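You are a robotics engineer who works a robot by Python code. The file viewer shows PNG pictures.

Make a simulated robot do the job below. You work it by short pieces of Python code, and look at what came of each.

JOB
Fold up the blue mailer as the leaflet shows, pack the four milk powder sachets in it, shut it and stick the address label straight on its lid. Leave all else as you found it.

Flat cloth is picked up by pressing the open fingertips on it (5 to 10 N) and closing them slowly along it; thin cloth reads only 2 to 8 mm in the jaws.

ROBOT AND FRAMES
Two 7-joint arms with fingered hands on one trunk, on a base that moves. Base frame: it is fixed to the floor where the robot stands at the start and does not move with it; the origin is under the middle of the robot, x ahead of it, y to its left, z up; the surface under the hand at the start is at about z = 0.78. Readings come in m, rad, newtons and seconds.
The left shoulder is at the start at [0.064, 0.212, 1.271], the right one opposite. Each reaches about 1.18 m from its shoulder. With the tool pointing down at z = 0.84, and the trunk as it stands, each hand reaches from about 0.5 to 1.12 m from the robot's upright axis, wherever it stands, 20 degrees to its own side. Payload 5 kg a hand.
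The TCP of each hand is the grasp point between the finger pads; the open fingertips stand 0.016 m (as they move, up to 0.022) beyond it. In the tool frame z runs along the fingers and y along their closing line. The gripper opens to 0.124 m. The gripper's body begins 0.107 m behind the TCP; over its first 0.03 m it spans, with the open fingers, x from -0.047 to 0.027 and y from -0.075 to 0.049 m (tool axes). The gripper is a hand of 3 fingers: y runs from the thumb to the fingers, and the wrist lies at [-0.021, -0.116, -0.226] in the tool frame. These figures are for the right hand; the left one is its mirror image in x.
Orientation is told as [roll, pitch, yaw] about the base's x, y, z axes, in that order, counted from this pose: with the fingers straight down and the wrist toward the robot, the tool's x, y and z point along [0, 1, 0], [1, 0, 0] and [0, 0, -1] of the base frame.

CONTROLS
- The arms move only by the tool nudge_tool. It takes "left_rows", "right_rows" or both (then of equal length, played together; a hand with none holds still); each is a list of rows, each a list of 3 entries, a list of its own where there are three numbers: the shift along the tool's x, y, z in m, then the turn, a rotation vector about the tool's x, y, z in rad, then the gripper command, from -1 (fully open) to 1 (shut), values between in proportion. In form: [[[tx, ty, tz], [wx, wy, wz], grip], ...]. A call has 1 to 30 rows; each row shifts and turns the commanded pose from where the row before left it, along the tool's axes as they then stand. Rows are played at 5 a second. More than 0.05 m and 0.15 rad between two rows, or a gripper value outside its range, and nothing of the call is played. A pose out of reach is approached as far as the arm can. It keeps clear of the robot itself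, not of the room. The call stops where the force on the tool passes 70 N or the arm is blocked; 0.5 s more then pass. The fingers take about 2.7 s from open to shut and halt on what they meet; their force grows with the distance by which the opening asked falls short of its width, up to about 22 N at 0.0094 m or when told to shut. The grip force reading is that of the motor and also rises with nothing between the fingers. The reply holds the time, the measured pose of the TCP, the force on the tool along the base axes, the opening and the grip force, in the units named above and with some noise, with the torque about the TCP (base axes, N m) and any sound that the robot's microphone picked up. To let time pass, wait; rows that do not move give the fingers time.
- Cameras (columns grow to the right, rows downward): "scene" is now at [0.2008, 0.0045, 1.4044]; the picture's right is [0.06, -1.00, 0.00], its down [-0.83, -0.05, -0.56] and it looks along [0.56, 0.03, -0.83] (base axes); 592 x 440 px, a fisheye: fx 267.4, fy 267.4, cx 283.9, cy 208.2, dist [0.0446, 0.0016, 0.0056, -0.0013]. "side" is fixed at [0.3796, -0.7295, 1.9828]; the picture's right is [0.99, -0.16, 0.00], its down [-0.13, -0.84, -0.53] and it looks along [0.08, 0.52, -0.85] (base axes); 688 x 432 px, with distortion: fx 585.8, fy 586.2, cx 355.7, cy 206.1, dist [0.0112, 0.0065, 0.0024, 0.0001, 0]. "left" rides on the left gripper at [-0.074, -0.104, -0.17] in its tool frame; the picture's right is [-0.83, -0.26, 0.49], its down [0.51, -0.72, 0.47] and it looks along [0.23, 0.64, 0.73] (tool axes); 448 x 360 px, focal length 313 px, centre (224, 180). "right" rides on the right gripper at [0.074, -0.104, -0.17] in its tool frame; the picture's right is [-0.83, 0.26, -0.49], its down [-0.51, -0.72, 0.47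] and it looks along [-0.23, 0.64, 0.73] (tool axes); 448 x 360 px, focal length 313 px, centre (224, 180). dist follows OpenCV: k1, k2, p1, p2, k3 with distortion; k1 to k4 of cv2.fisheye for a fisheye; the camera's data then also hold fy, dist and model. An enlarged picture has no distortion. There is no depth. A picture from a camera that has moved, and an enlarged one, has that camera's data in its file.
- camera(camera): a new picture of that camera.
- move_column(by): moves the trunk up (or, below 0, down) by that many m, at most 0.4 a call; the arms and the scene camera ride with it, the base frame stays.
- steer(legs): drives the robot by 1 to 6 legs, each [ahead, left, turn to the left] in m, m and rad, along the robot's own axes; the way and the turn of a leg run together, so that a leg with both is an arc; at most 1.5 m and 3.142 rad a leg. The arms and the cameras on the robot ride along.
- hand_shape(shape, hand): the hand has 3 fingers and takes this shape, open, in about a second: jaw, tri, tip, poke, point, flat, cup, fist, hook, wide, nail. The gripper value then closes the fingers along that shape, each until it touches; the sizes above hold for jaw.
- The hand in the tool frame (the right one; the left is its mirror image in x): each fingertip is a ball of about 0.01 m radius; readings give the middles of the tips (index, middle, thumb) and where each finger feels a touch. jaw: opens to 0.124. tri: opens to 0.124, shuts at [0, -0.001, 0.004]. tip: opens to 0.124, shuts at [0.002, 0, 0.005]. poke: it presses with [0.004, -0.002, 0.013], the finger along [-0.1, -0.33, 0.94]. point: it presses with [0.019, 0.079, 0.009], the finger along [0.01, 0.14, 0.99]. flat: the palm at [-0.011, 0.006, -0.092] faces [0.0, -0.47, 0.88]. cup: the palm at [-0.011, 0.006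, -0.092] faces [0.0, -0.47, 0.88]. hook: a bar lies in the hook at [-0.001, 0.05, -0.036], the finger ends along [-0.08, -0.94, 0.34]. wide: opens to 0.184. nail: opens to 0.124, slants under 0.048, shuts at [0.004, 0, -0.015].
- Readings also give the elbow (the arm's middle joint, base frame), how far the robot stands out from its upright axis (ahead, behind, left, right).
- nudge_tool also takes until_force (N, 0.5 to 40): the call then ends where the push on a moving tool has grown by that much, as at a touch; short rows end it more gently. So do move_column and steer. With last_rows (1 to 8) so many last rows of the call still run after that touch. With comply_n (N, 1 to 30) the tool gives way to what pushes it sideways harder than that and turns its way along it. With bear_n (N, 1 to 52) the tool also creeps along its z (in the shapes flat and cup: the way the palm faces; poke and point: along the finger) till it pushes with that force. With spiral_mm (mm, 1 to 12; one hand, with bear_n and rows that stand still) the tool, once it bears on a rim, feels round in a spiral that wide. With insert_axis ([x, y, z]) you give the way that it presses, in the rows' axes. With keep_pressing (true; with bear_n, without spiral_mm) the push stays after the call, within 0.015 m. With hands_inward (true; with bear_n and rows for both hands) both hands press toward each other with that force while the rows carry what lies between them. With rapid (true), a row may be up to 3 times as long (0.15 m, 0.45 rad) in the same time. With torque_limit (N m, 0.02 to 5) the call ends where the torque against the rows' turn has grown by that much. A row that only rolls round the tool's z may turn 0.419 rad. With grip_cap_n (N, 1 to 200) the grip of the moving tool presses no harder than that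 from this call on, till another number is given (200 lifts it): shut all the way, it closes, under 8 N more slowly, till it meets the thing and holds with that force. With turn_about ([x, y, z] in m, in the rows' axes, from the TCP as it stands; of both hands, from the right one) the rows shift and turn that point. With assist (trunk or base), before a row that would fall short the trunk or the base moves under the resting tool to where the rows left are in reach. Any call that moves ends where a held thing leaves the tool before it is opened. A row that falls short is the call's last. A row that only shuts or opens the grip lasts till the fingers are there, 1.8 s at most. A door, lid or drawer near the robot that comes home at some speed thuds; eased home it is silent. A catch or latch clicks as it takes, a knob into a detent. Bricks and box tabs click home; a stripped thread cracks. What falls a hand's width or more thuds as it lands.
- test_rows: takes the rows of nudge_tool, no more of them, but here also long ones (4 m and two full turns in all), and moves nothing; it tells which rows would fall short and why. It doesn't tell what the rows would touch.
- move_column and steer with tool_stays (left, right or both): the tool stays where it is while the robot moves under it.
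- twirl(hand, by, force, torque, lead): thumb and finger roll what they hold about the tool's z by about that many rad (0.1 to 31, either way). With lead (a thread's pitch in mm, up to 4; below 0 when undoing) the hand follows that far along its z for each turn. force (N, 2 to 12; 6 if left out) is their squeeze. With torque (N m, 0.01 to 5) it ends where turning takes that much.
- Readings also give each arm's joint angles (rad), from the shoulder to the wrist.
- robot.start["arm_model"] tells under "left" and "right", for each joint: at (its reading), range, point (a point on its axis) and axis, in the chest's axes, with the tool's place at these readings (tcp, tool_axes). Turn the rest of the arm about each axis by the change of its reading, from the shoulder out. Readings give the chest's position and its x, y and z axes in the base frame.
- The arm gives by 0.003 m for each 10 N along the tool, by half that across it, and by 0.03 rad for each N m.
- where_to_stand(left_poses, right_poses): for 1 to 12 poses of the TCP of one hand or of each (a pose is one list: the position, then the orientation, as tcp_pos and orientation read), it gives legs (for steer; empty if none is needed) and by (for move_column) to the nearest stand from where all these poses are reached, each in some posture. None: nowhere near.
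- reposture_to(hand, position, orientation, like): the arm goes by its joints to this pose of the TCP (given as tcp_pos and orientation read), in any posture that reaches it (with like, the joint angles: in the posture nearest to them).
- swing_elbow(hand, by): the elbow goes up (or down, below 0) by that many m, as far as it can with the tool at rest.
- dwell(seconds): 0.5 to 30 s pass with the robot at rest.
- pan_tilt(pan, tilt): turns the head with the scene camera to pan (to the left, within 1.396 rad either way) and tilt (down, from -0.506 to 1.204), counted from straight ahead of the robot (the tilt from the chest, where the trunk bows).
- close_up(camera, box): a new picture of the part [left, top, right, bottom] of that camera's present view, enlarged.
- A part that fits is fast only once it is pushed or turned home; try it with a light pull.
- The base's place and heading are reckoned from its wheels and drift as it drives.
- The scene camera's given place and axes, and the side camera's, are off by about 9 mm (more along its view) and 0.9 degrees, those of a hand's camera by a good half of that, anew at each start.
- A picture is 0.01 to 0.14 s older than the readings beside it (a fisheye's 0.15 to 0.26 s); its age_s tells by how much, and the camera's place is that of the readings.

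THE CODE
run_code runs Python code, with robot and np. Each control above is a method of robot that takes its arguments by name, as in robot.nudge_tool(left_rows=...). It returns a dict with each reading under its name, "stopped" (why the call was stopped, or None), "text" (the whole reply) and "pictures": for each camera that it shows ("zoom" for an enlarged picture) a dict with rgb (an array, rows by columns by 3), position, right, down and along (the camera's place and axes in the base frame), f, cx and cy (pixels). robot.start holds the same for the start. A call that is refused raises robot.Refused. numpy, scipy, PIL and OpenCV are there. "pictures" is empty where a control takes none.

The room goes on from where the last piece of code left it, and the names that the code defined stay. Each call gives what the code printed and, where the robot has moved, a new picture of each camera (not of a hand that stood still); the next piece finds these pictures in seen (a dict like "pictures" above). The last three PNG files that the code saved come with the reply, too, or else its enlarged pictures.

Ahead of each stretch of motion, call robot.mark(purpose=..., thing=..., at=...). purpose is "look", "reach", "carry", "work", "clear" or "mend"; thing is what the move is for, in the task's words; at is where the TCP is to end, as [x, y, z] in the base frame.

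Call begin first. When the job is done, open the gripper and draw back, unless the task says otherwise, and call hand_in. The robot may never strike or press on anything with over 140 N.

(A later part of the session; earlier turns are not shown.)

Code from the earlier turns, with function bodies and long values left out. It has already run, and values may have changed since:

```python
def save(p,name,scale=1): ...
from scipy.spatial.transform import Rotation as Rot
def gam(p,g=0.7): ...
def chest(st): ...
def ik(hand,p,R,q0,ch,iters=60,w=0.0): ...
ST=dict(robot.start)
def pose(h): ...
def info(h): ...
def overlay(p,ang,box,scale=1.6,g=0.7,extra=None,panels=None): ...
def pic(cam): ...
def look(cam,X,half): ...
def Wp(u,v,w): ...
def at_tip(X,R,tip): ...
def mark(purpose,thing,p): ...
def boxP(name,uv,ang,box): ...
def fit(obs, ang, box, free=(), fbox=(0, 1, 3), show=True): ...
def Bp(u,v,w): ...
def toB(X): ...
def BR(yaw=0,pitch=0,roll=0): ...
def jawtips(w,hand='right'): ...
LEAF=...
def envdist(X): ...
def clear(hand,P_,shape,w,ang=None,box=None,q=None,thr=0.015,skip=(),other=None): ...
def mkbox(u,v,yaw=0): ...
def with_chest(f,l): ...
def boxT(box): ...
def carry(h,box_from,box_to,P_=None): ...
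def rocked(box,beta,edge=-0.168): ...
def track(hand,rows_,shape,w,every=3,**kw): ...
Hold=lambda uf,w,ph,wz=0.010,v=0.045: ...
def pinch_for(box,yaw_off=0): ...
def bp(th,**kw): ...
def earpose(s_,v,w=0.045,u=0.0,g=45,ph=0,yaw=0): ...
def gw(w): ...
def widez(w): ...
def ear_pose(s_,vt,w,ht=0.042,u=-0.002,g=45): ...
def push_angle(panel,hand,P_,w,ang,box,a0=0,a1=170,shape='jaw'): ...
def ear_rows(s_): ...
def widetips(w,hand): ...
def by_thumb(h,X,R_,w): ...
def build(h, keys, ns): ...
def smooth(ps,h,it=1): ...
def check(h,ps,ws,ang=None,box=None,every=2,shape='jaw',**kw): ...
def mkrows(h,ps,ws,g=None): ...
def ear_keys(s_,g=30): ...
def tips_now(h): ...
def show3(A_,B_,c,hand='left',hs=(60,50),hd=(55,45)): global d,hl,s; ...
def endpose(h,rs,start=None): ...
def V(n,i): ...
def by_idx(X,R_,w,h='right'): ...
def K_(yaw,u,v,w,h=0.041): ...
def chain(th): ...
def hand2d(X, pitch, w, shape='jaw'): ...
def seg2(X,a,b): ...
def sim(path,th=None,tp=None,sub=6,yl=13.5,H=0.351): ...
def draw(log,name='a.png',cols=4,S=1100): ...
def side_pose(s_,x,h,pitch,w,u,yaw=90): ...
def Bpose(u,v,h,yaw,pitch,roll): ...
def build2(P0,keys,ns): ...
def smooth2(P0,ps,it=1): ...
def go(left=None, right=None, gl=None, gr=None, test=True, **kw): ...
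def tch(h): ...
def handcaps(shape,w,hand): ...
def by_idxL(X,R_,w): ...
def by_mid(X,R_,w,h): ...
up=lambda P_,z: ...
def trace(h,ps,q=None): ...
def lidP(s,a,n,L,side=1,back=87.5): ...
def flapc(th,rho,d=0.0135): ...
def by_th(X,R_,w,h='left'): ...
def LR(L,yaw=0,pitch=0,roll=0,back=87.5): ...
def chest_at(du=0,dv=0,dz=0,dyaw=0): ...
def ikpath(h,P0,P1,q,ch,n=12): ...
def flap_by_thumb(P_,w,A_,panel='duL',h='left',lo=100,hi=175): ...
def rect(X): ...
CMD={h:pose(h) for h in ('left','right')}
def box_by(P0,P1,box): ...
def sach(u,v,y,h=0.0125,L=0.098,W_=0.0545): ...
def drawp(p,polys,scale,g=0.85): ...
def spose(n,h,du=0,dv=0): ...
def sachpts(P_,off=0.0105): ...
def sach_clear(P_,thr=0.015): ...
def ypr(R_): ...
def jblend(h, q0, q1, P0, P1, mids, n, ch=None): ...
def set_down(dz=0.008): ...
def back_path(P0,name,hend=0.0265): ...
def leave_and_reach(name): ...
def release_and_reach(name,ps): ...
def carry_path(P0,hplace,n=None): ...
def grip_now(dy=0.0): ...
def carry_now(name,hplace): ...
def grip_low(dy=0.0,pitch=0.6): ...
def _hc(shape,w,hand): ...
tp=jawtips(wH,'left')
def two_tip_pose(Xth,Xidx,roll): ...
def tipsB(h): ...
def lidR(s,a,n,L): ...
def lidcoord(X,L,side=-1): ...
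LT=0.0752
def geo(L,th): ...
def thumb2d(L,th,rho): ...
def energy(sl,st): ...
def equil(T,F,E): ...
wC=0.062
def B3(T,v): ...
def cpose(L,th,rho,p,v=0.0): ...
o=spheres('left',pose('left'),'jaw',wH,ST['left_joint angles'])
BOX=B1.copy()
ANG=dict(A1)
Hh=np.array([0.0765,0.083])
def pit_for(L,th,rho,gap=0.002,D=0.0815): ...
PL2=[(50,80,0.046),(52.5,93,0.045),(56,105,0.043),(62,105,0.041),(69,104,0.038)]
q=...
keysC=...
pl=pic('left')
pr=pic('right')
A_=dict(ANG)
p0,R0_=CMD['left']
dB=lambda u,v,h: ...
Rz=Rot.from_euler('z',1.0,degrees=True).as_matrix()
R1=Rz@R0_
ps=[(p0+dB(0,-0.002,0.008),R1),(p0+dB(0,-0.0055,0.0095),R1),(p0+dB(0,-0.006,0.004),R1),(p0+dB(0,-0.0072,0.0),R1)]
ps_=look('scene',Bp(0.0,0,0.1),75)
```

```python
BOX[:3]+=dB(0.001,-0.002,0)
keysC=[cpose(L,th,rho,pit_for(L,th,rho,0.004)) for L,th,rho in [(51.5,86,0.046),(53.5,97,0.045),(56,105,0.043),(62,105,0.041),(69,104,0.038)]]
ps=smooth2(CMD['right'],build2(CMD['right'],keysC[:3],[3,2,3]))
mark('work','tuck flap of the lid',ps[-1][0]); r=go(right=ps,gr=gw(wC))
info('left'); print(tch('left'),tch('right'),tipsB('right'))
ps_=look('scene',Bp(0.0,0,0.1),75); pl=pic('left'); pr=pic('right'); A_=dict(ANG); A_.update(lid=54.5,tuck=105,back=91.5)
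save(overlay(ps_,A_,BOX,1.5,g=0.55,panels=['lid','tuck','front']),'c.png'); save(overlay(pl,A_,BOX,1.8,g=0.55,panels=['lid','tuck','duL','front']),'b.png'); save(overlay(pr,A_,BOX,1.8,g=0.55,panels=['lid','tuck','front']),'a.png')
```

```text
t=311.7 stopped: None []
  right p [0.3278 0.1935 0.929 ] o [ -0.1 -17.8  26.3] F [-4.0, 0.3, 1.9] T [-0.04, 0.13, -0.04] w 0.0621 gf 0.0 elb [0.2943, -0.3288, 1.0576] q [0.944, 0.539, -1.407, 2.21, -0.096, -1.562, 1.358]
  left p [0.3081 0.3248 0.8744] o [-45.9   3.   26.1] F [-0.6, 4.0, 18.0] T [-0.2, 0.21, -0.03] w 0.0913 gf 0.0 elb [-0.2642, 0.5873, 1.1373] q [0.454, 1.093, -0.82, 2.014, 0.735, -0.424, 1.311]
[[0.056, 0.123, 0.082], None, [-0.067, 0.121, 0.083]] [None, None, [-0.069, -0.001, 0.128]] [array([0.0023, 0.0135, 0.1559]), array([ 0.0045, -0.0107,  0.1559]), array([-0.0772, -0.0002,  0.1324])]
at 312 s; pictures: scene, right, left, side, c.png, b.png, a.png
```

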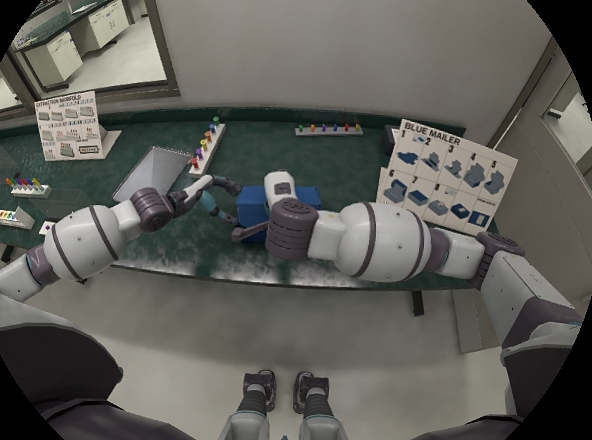

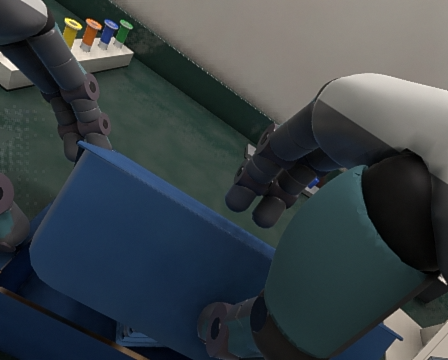

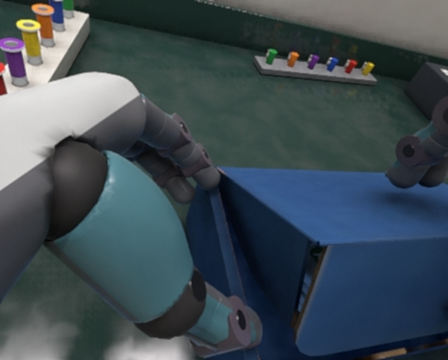

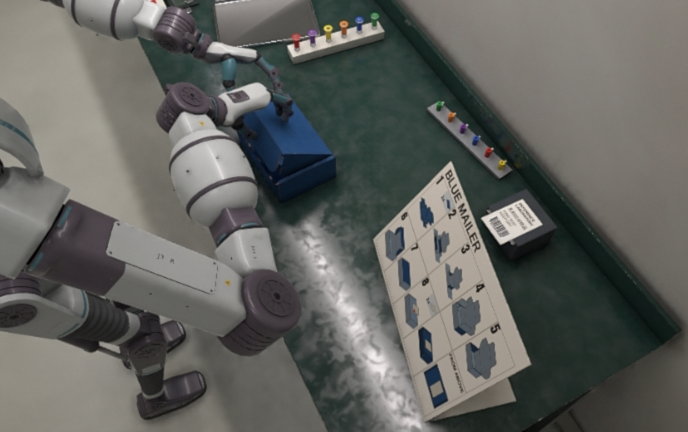

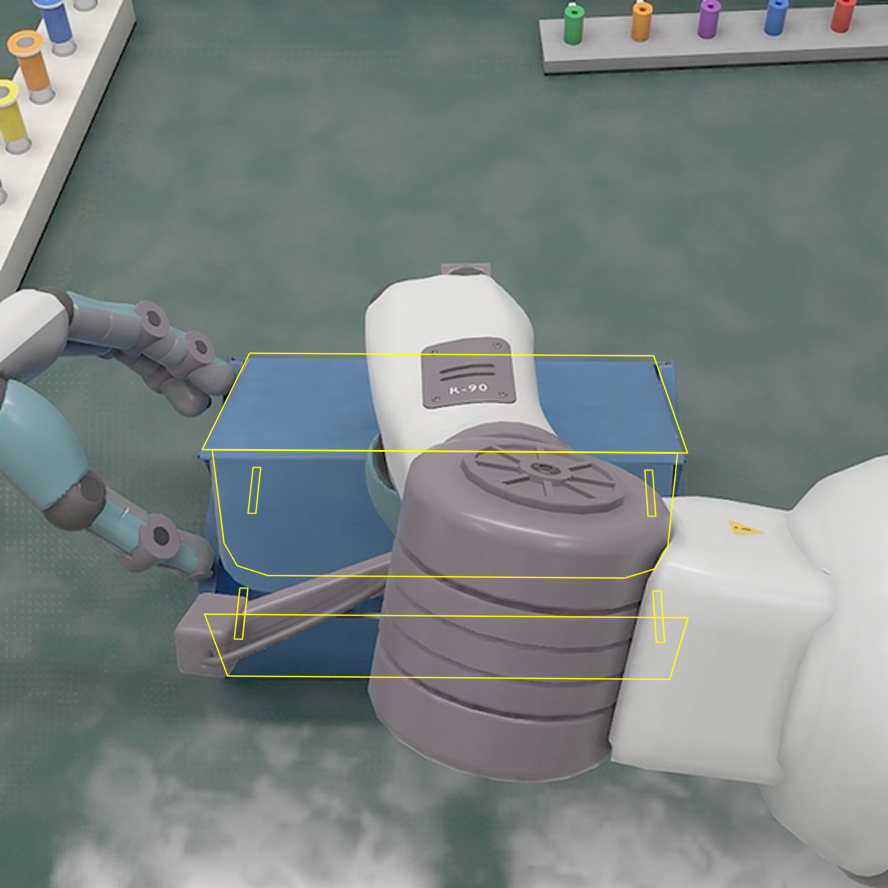

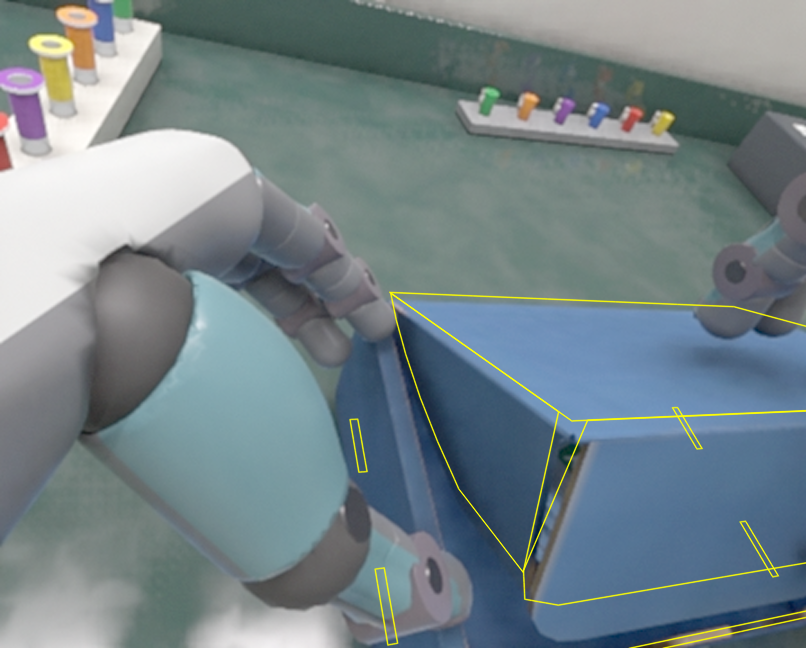

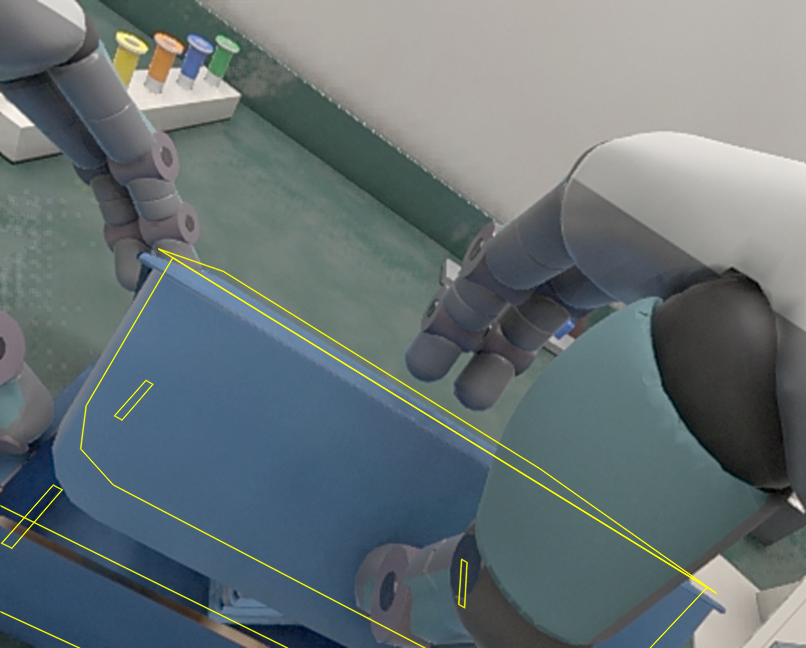

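```python
pd_=look('side',Bp(-0.04,-0.08,0.1),(45,28)); save(gam(pd_,0.5),'a.png',1.5)
obs=[(pl,1.8,'lid',V('lid',1),(562,438)),(pl,1.8,'tuck',V('tuck',0),(590,443)),(pl,1.8,'tuck',V('tuck',2),(538,626)),(pl,1.8,'tuck',V('tuck',3),(565,640)),(pr,1.8,'lid',V('lid',1),(143,258)),(pr,1.8,'lid',V('lid',2),(722,608)),(pr,1.8,'tuck',V('tuck',2),(56,480)),(pr,1.8,'tuck',V('tuck',3),(86,515)),(ps_,1.5,'lid',V('lid',1),(200,456)),(ps_,1.5,'lid',V('lid',2),(685,460)),(ps_,1.5,'back',V('back',1),(232,360)),(ps_,1.5,'back',V('back',2),(671,364)),(ps_,1.5,'base',V('base',0),(227,677))]
A1,B1=fit(obs,A_,BOX,free=('lid','tuck','back'))
print('crease,tip',toB(boxP('tuck',[[308.2,0],[383.4,0]],A1,B1)).round(3),'hinge',toB(boxP('lid',[[159.9,0]],A1,B1)).round(3),'front top',toB(boxP('front',[[-157.4,0]],A1,B1)).round(3))
save(overlay(pd_,A1,B1,1.5,g=0.5,panels=['lid','tuck','front','duR']),'b.png'); save(overlay(pr,A1,B1,1.8,g=0.55,panels=['lid','tuck','front']),'c.png')
```

```text
res [[11, 4], [-1, -2], [-4, 10], [4, 2], [2, 0], [-6, 0], [1, -10], [5, -7], [0, 4], [1, 5], [2, -1], [-4, -1], [-7, -1]]
box W [0.0405 0.0433 0.002 ] yaw 2.7 [] {'front': 85.8, 'back': 93.9, 'efL': 90.0, 'efR': 90.0, 'lid': 52.7, 'duL': 104.3, 'duR': 94.3, 'ebL': 90.0, 'ebR': 90.0, 'outR': 90.0, 'spR': 92.0, 'inR': 88.0, 'outL': 90.0, 'spL': 92.0, 'inL': 88.0, 'tuck': 99.7}
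crease,tip [[-0.051  0.001  0.165]
 [-0.082  0.001  0.096]] hinge [[0.072 0.001 0.083]] front top [[-0.085  0.001  0.08 ]]
at 312 s; pictures: a.png, b.png, c.png
```

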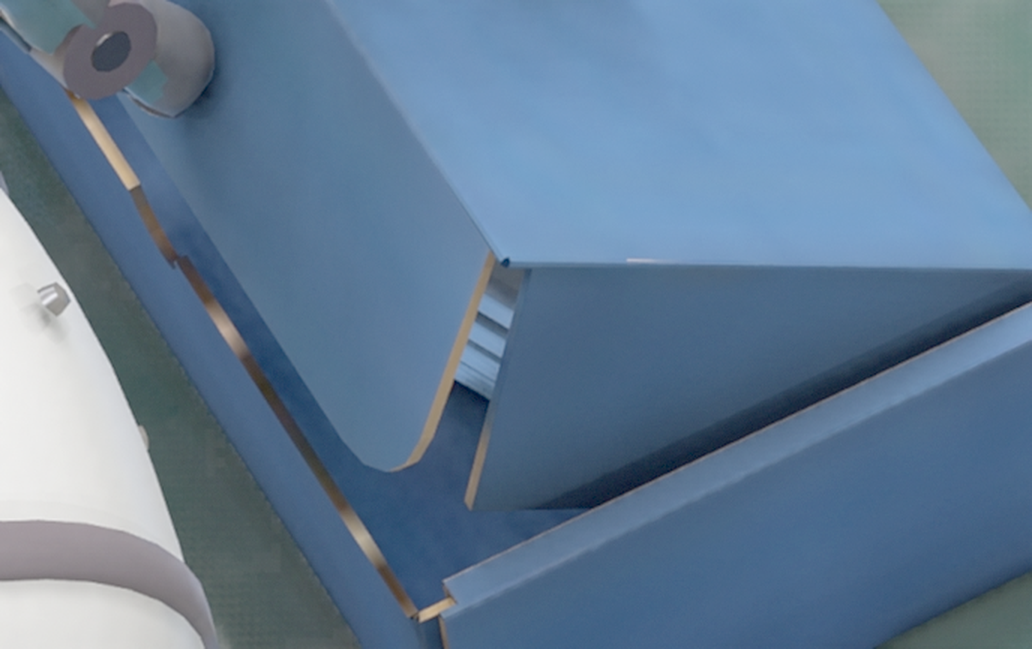

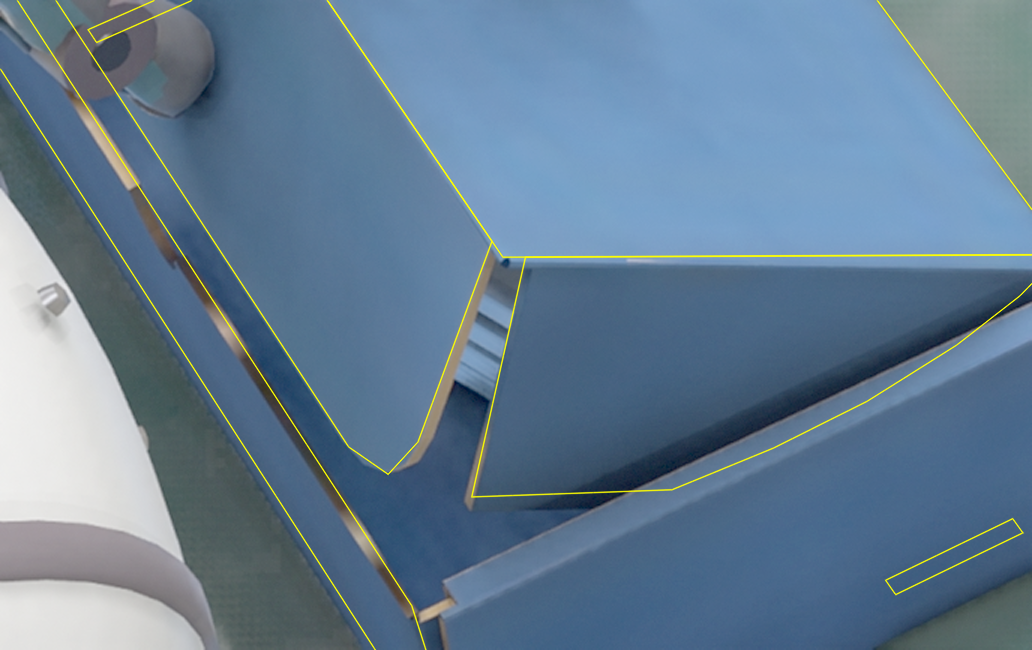

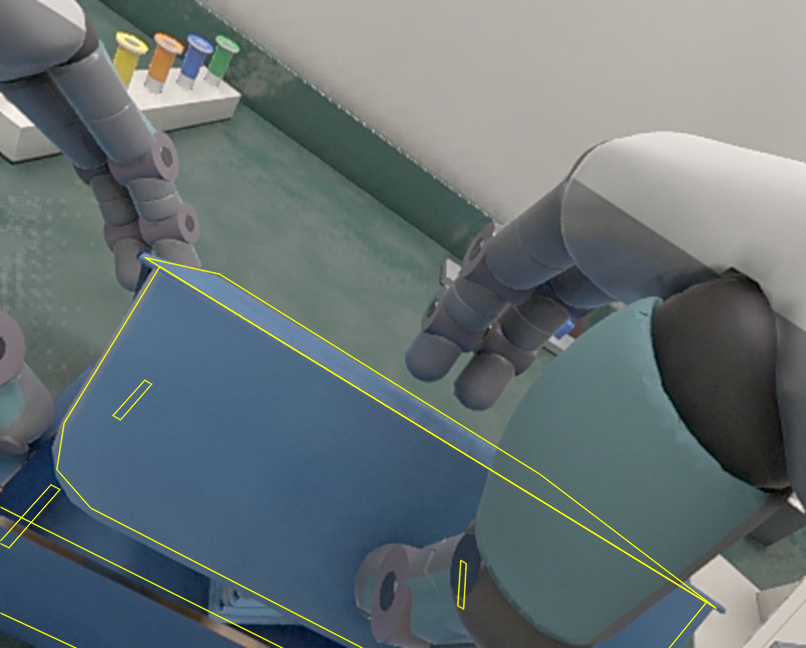

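```python
BOX=B1.copy(); ANG=dict(A1); Hh=np.array([0.0725,0.083])
def thumb2d(L,th,rho): C,d,n=geo(L,th); return C+rho*d+0.0105*n
def cpose2(L,th,rho,p): return by_th(B3(thumb2d(L,th,rho)+[0.0035,-0.002],0.0),BR(3,p,0),wC,'right')
print(toB(CMD['right'][0]+CMD['right'][1]@jawtips(wC)[2]),tipsB('right')[2])
PL3=[(58,105.5,0.041),(63,105,0.040),(69,103,0.0385)]
keysC=[cpose2(*k,pit_for(*k,0.007)) for k in PL3]; print([(toB(P_[0]+P_[1]@jawtips(wC)[2]).round(4),ypr(P_[1])) for P_ in keysC])
ps=smooth2(CMD['right'],build2(CMD['right'],keysC,[2,2,2]))
mark('work','tuck flap of the lid',ps[-1][0]); r=go(right=ps[:4],gr=gw(wC)); print(tch('right'))
pd_=look('side',Bp(-0.04,-0.08,0.1),(45,28)); pr=pic('right'); pl=pic('left'); A_=dict(ANG); A_.update(lid=59,tuck=105)
save(overlay(pd_,A_,BOX,1.5,g=0.5,panels=['lid','tuck','front']),'a.png'); save(np.hstack([gam(pl,0.55),gam(pr,0.55)]),'b.png',1.7)
```

```text
[-0.0734 -0.001   0.13  ] [-0.0764 -0.0013  0.1324]
[(array([-0.0715,  0.    ,  0.1233]), array([ 3., 20.,  0.])), (array([-0.0747,  0.    ,  0.1114]), array([ 3., 24.,  0.])), (array([-0.0782, -0.    ,  0.0975]), array([ 3., 28.,  0.]))]
t=313.1 stopped: None []
  right p [0.3238 0.1935 0.9145] o [  0.  -23.5  25.8] F [-4.8, -1.7, 1.6] T [-0.06, 0.13, -0.05] w 0.0613 gf 0.1 elb [0.28, -0.3375, 1.0478] q [0.911, 0.548, -1.468, 2.196, -0.265, -1.532, 1.417]
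[None, None, [-0.068, 0.0, 0.112]]
at 313 s; pictures: scene, right, side, a.png, b.png
```

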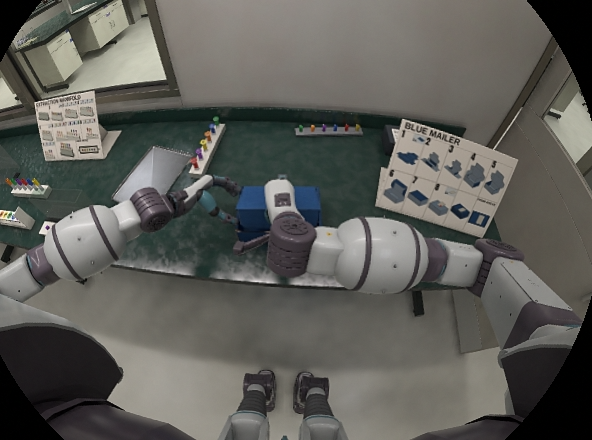

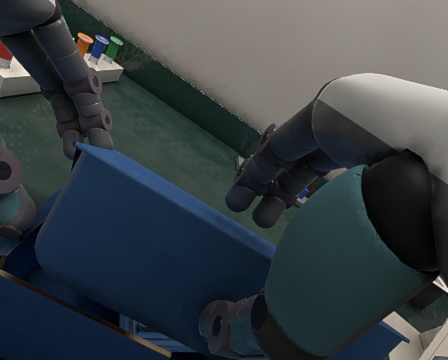

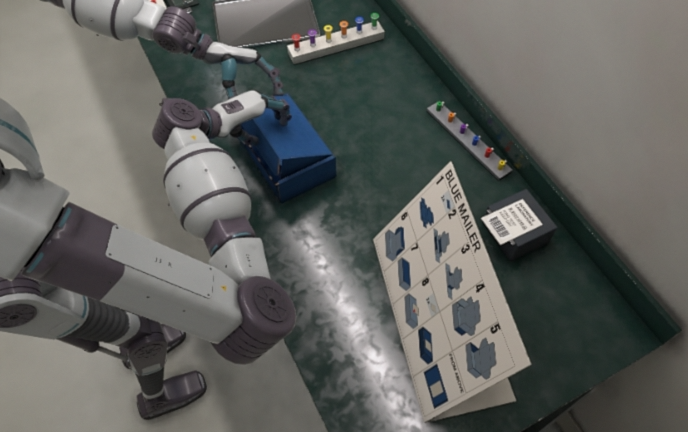

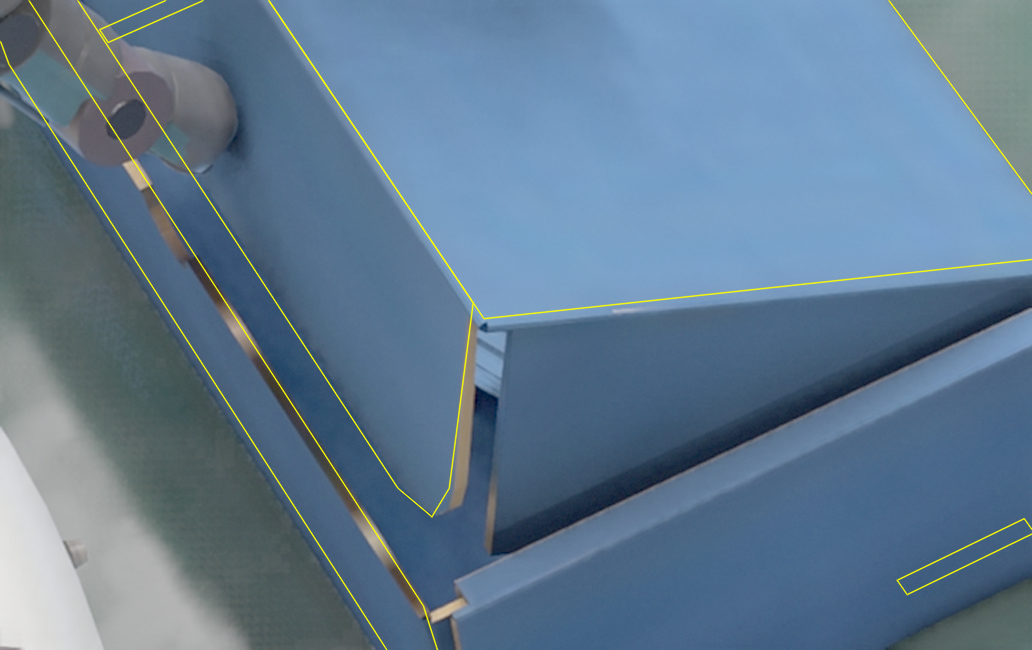

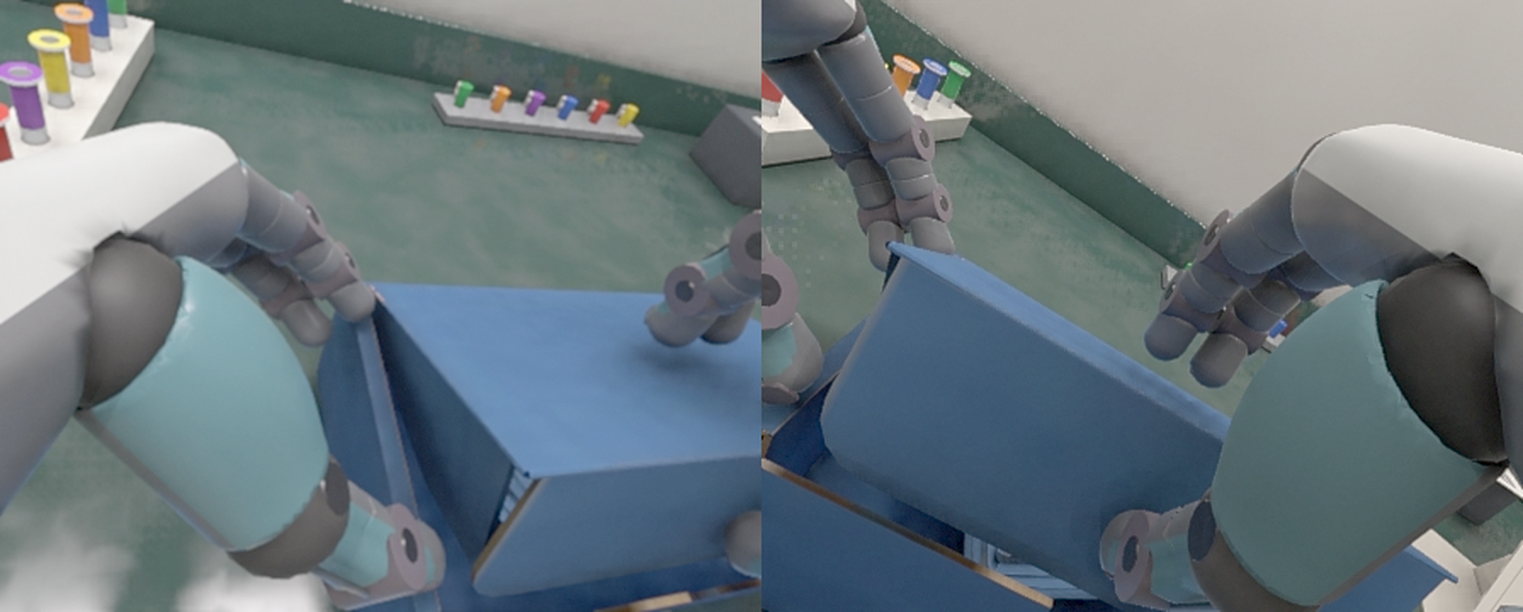

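```python
def fpose(L,s,p,w,dn=0.0):
    l=np.radians(L); F=Hh+s*np.array([-np.sin(l),np.cos(l)])+(0.0115+dn)*np.array([np.cos(l),np.sin(l)])
    t=jawtips(w); return at_tip(B3(F,0.0),BR(1,p,0),(t[0]+t[1])/2)
F1=fpose(70.5,0.094,18,0.072); F2=fpose(77,0.096,11,0.082); F3=fpose(85,0.096,6,0.082)
ps2=smooth2(ps[-1],build2(ps[-1],[F1,F2,F3],[3,2,3])); ws=[0.066,0.072,0.078]+[0.082]*5
for P_,w in zip(ps2,ws): print([toB(P_[0]+P_[1]@t).round(3)[[0,2]] for t in jawtips(w)[[0,2]]],end='; ')
r=go(right=ps[4:]+ps2[:3],gr=[gw(wC)]*2+[gw(w) for w in ws[:3]]); print(tch('right')); info('left')
pd_=look('side',Bp(-0.02,-0.05,0.09),(64,40)); pr=pic('right'); pl=pic('left')
save(gam(pd_,0.5),'a.png',1.5); save(np.hstack([gam(pl,0.55),gam(pr,0.55)]),'b.png',1.7)
```

```text
[array([-0.007,  0.133]), array([-0.086,  0.097])]; [array([-0.009,  0.13 ]), array([-0.095,  0.097])]; [array([-0.01 ,  0.126]), array([-0.104,  0.097])]; [array([-0.013,  0.122]), array([-0.113,  0.097])]; [array([-0.018,  0.116]), array([-0.118,  0.097])]; [array([-0.02 ,  0.112]), array([-0.121,  0.097])]; [array([-0.021,  0.107]), array([-0.123,  0.095])]; [array([-0.022,  0.103]), array([-0.124,  0.094])]; t=314.6 stopped: None []
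  right p [0.3065 0.1847 0.8966] o [ -0.3 -18.3  24.3] F [0.2, -0.3, 4.2] T [0.08, -0.2, 0.0] w 0.0778 gf 0.1 elb [0.2733, -0.3335, 1.0403] q [0.888, 0.532, -1.45, 2.199, -0.19, -1.583, 1.407]
[[-0.013, 0.011, 0.12], [-0.008, -0.011, 0.116], None]
  left p [0.3082 0.3247 0.8743] o [-45.9   3.1  26.5] F [-0.5, 4.2, 19.5] T [-0.24, 0.3, 0.09] w 0.0906 gf 0.2 elb [-0.269, 0.5844, 1.1354] q [0.447, 1.089, -0.815, 2.014, 0.726, -0.428, 1.319]
at 315 s; pictures: scene, right, side, a.png, b.png
```

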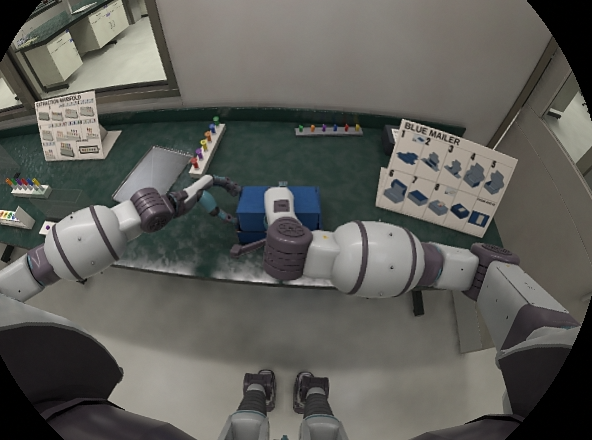

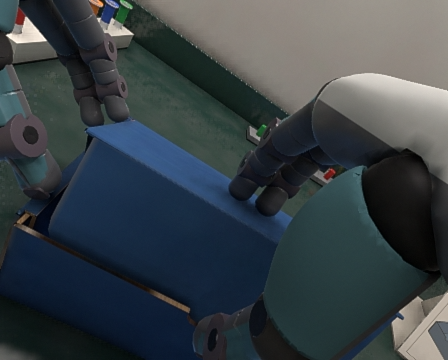

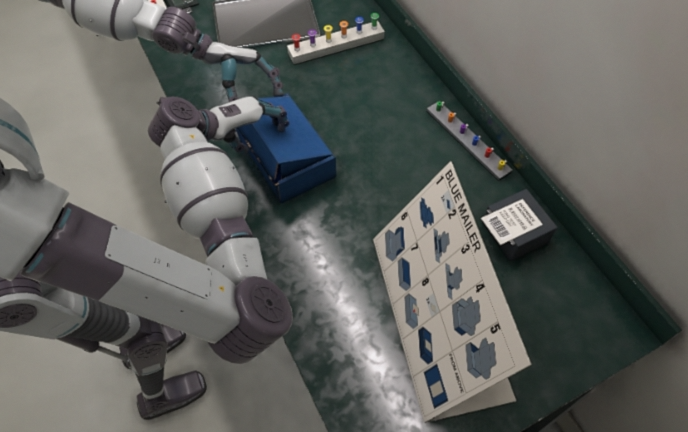

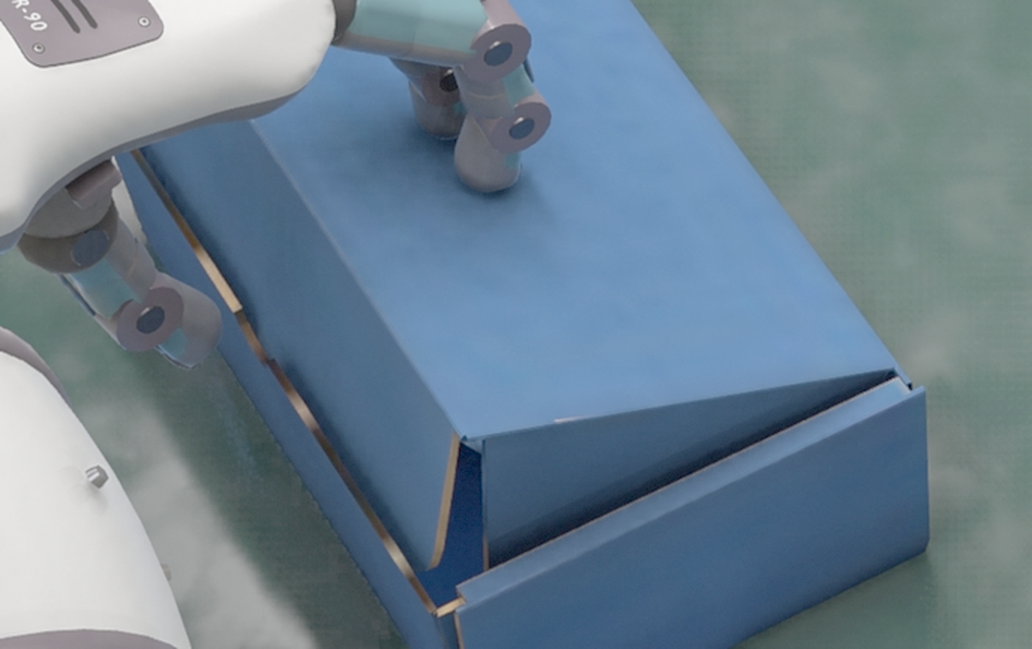

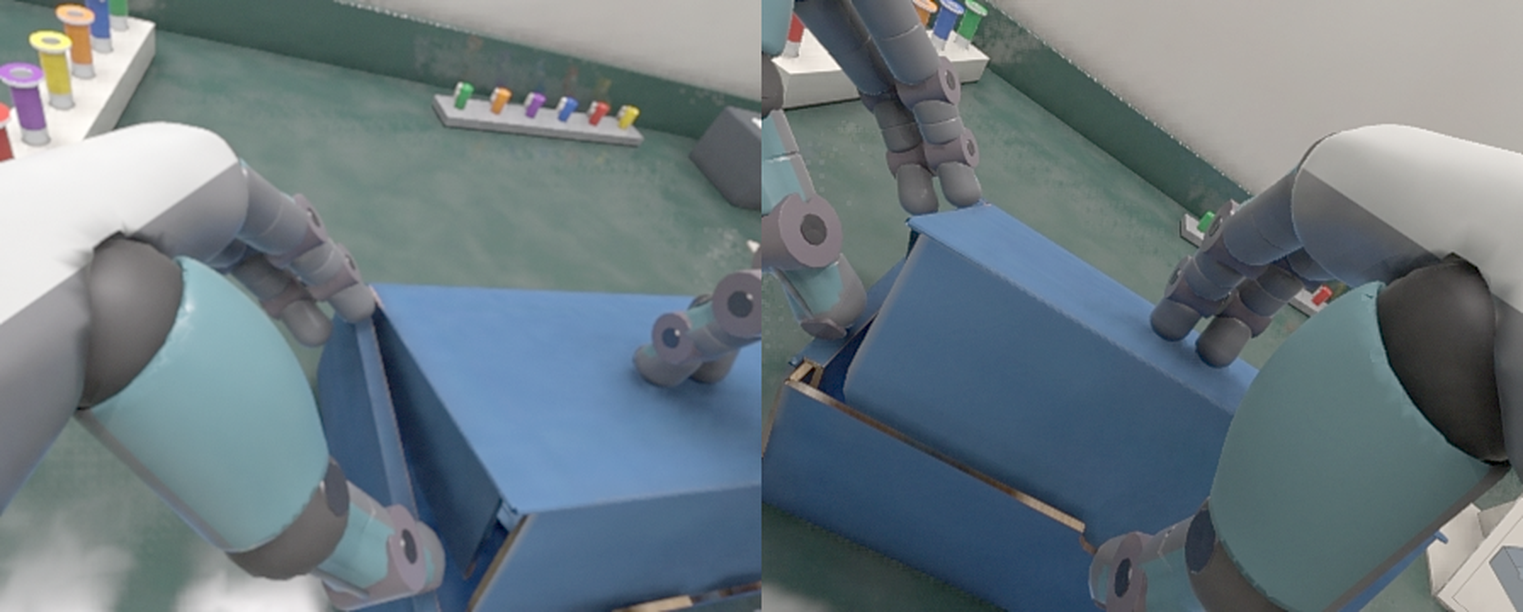

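```python
p0,R0_=CMD['left']; Lup=(p0+dB(0,0.04,0.045),R0_)
psL=[(p0+dB(0,0.0015,0.005),R0_),(p0+dB(0,0.008,0.016),R0_)]+build2((p0+dB(0,0.008,0.016),R0_),[Lup],[3])
mark('work','lid of the mailer',F3[0]); r=go(left=psL,right=ps2[3:],gr=gw(0.082)); print(tch('right'),tipsB('right'))
p0,R0_=CMD['right']
if not r['stopped']:
    r=go(right=[(p0+dB(-0.0003*(i+1),0,-0.004*(i+1)),R0_) for i in range(5)],until_force=9.0); print(tch('right'),tipsB('right'))
pd_=look('side',Bp(-0.0,-0.03,0.07),(80,50)); pr=pic('right'); pl=pic('left')
save(gam(pd_,0.5),'a.png',1.5); save(np.hstack([gam(pl,0.55),gam(pr,0.55)]),'b.png',1.7)
```

```text
t=316.1 stopped: None []
  left p [0.2935 0.3596 0.9095] o [-45.4   2.8  26.1] F [0.7, 0.0, 1.0] T [-0.03, 0.0, 0.03] w 0.0887 gf 0.0 elb [-0.2853, 0.6092, 1.1857] q [0.48, 1.208, -0.819, 2.054, 0.845, -0.389, 1.279]
  right p [0.294  0.1805 0.8849] o [-0.1 -6.4 24.1] F [0.8, 0.1, 3.0] T [0.04, -0.12, 0.06] w 0.0803 gf 0.1 elb [0.2816, -0.3237, 1.0419] q [0.901, 0.518, -1.381, 2.185, 0.059, -1.621, 1.36]
[None, [-0.022, -0.007, 0.093], None] [array([-0.023 ,  0.0117,  0.1042]), array([-0.0218, -0.0136,  0.1049]), array([-0.1239,  0.0009,  0.0952])]
t=317.8 stopped: stopped in row 5 (right hand): the force on the tool changed by as much as was asked; the commanded pose now lies on the row's line, as far along as the tool got []
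  right p [0.2935 0.1798 0.8726] o [-0.2 -6.8 24.2] F [-1.3, -0.5, 1.1] T [0.01, -0.1, 0.0] w 0.0803 gf 0.1 elb [0.2743, -0.3266, 1.0371] q [0.88, 0.518, -1.388, 2.168, 0.028, -1.602, 1.363]
CMD re-synced
[None, [-0.023, -0.006, 0.082], None] [array([-0.0237,  0.0113,  0.0922]), array([-0.0225, -0.0139,  0.0929]), array([-0.1246,  0.0003,  0.0826])]
at 318 s; pictures: scene, right, left, side, a.png, b.png
```

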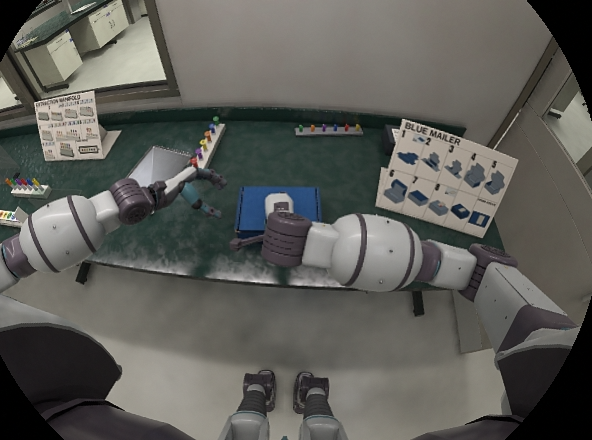

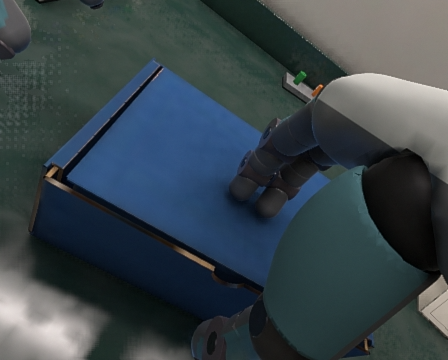

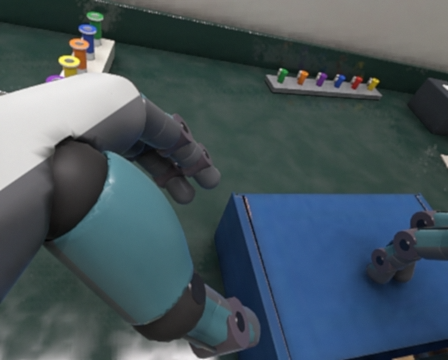

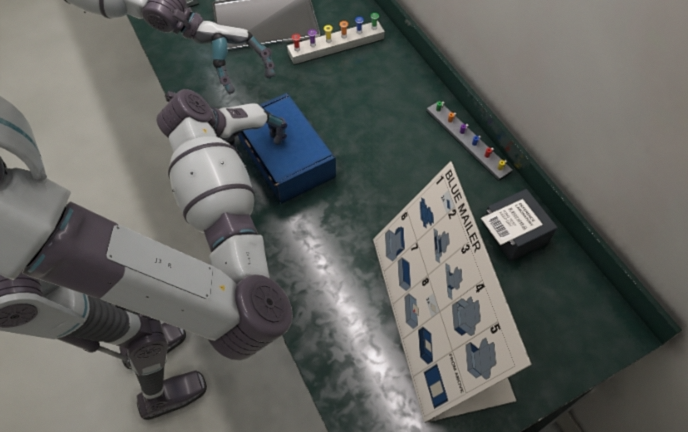

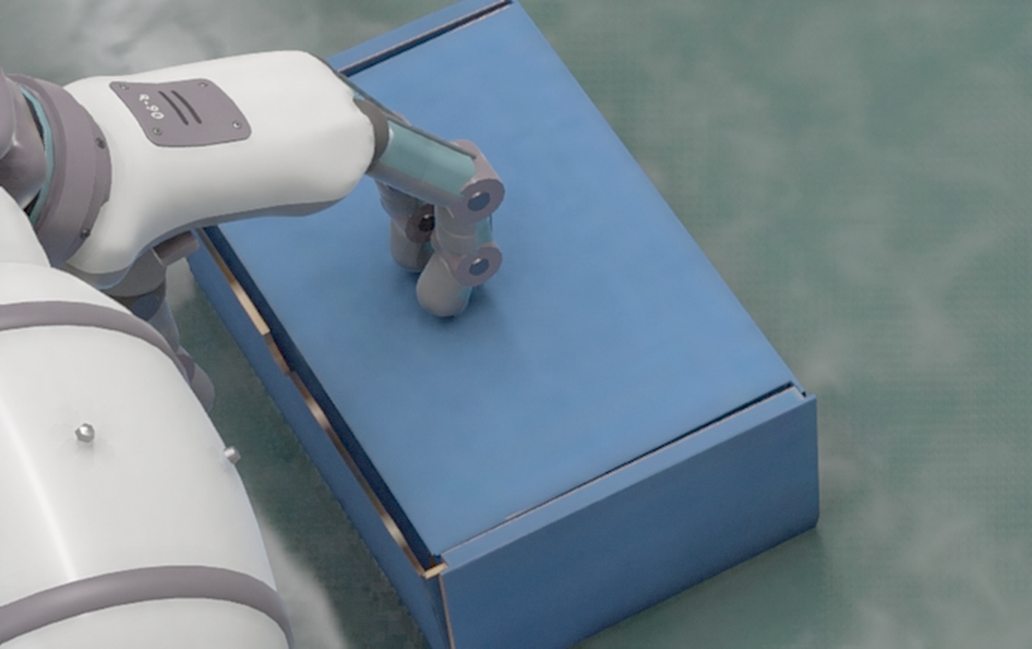

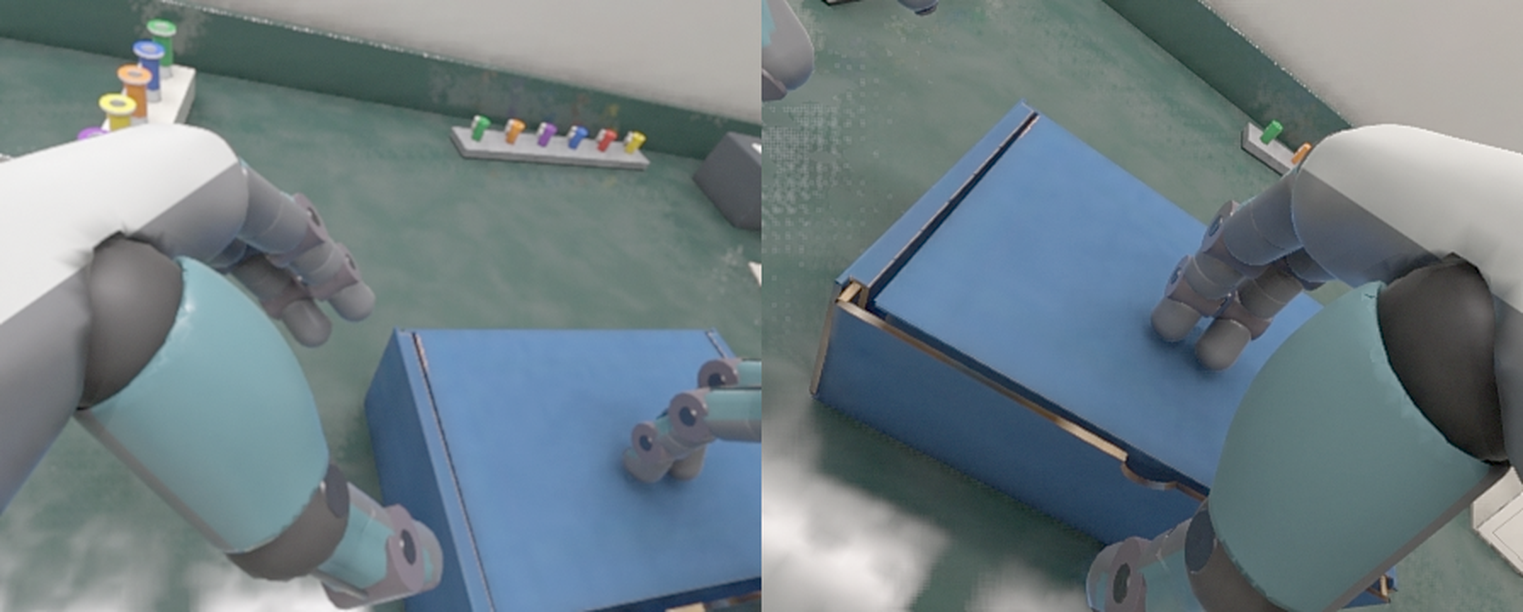

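```python
LD=look('side',Wp(0.39,-0.42,0.07),(58,36)); LS=look('scene',Wp(0.39,-0.40,0.07),50); LD2=look('side',Wp(0.3,-0.42,0.07),(130,82))
save(gam(LD,0.6),'a.png',1.5); save(gam(LS,0.6),'b.png',1.5); save(gam(LD2,0.7),'c.png',1.5); print(LEAF)
```

```text
[array([ 0.2582, -0.3221,  0.2638]), array([ 0.1428, -0.7257,  0.2638]), array([ 0.0038, -0.6838,  0.    ]), array([ 0.1148, -0.283 ,  0.    ])]
at 318 s; pictures: a.png, b.png, c.png
```

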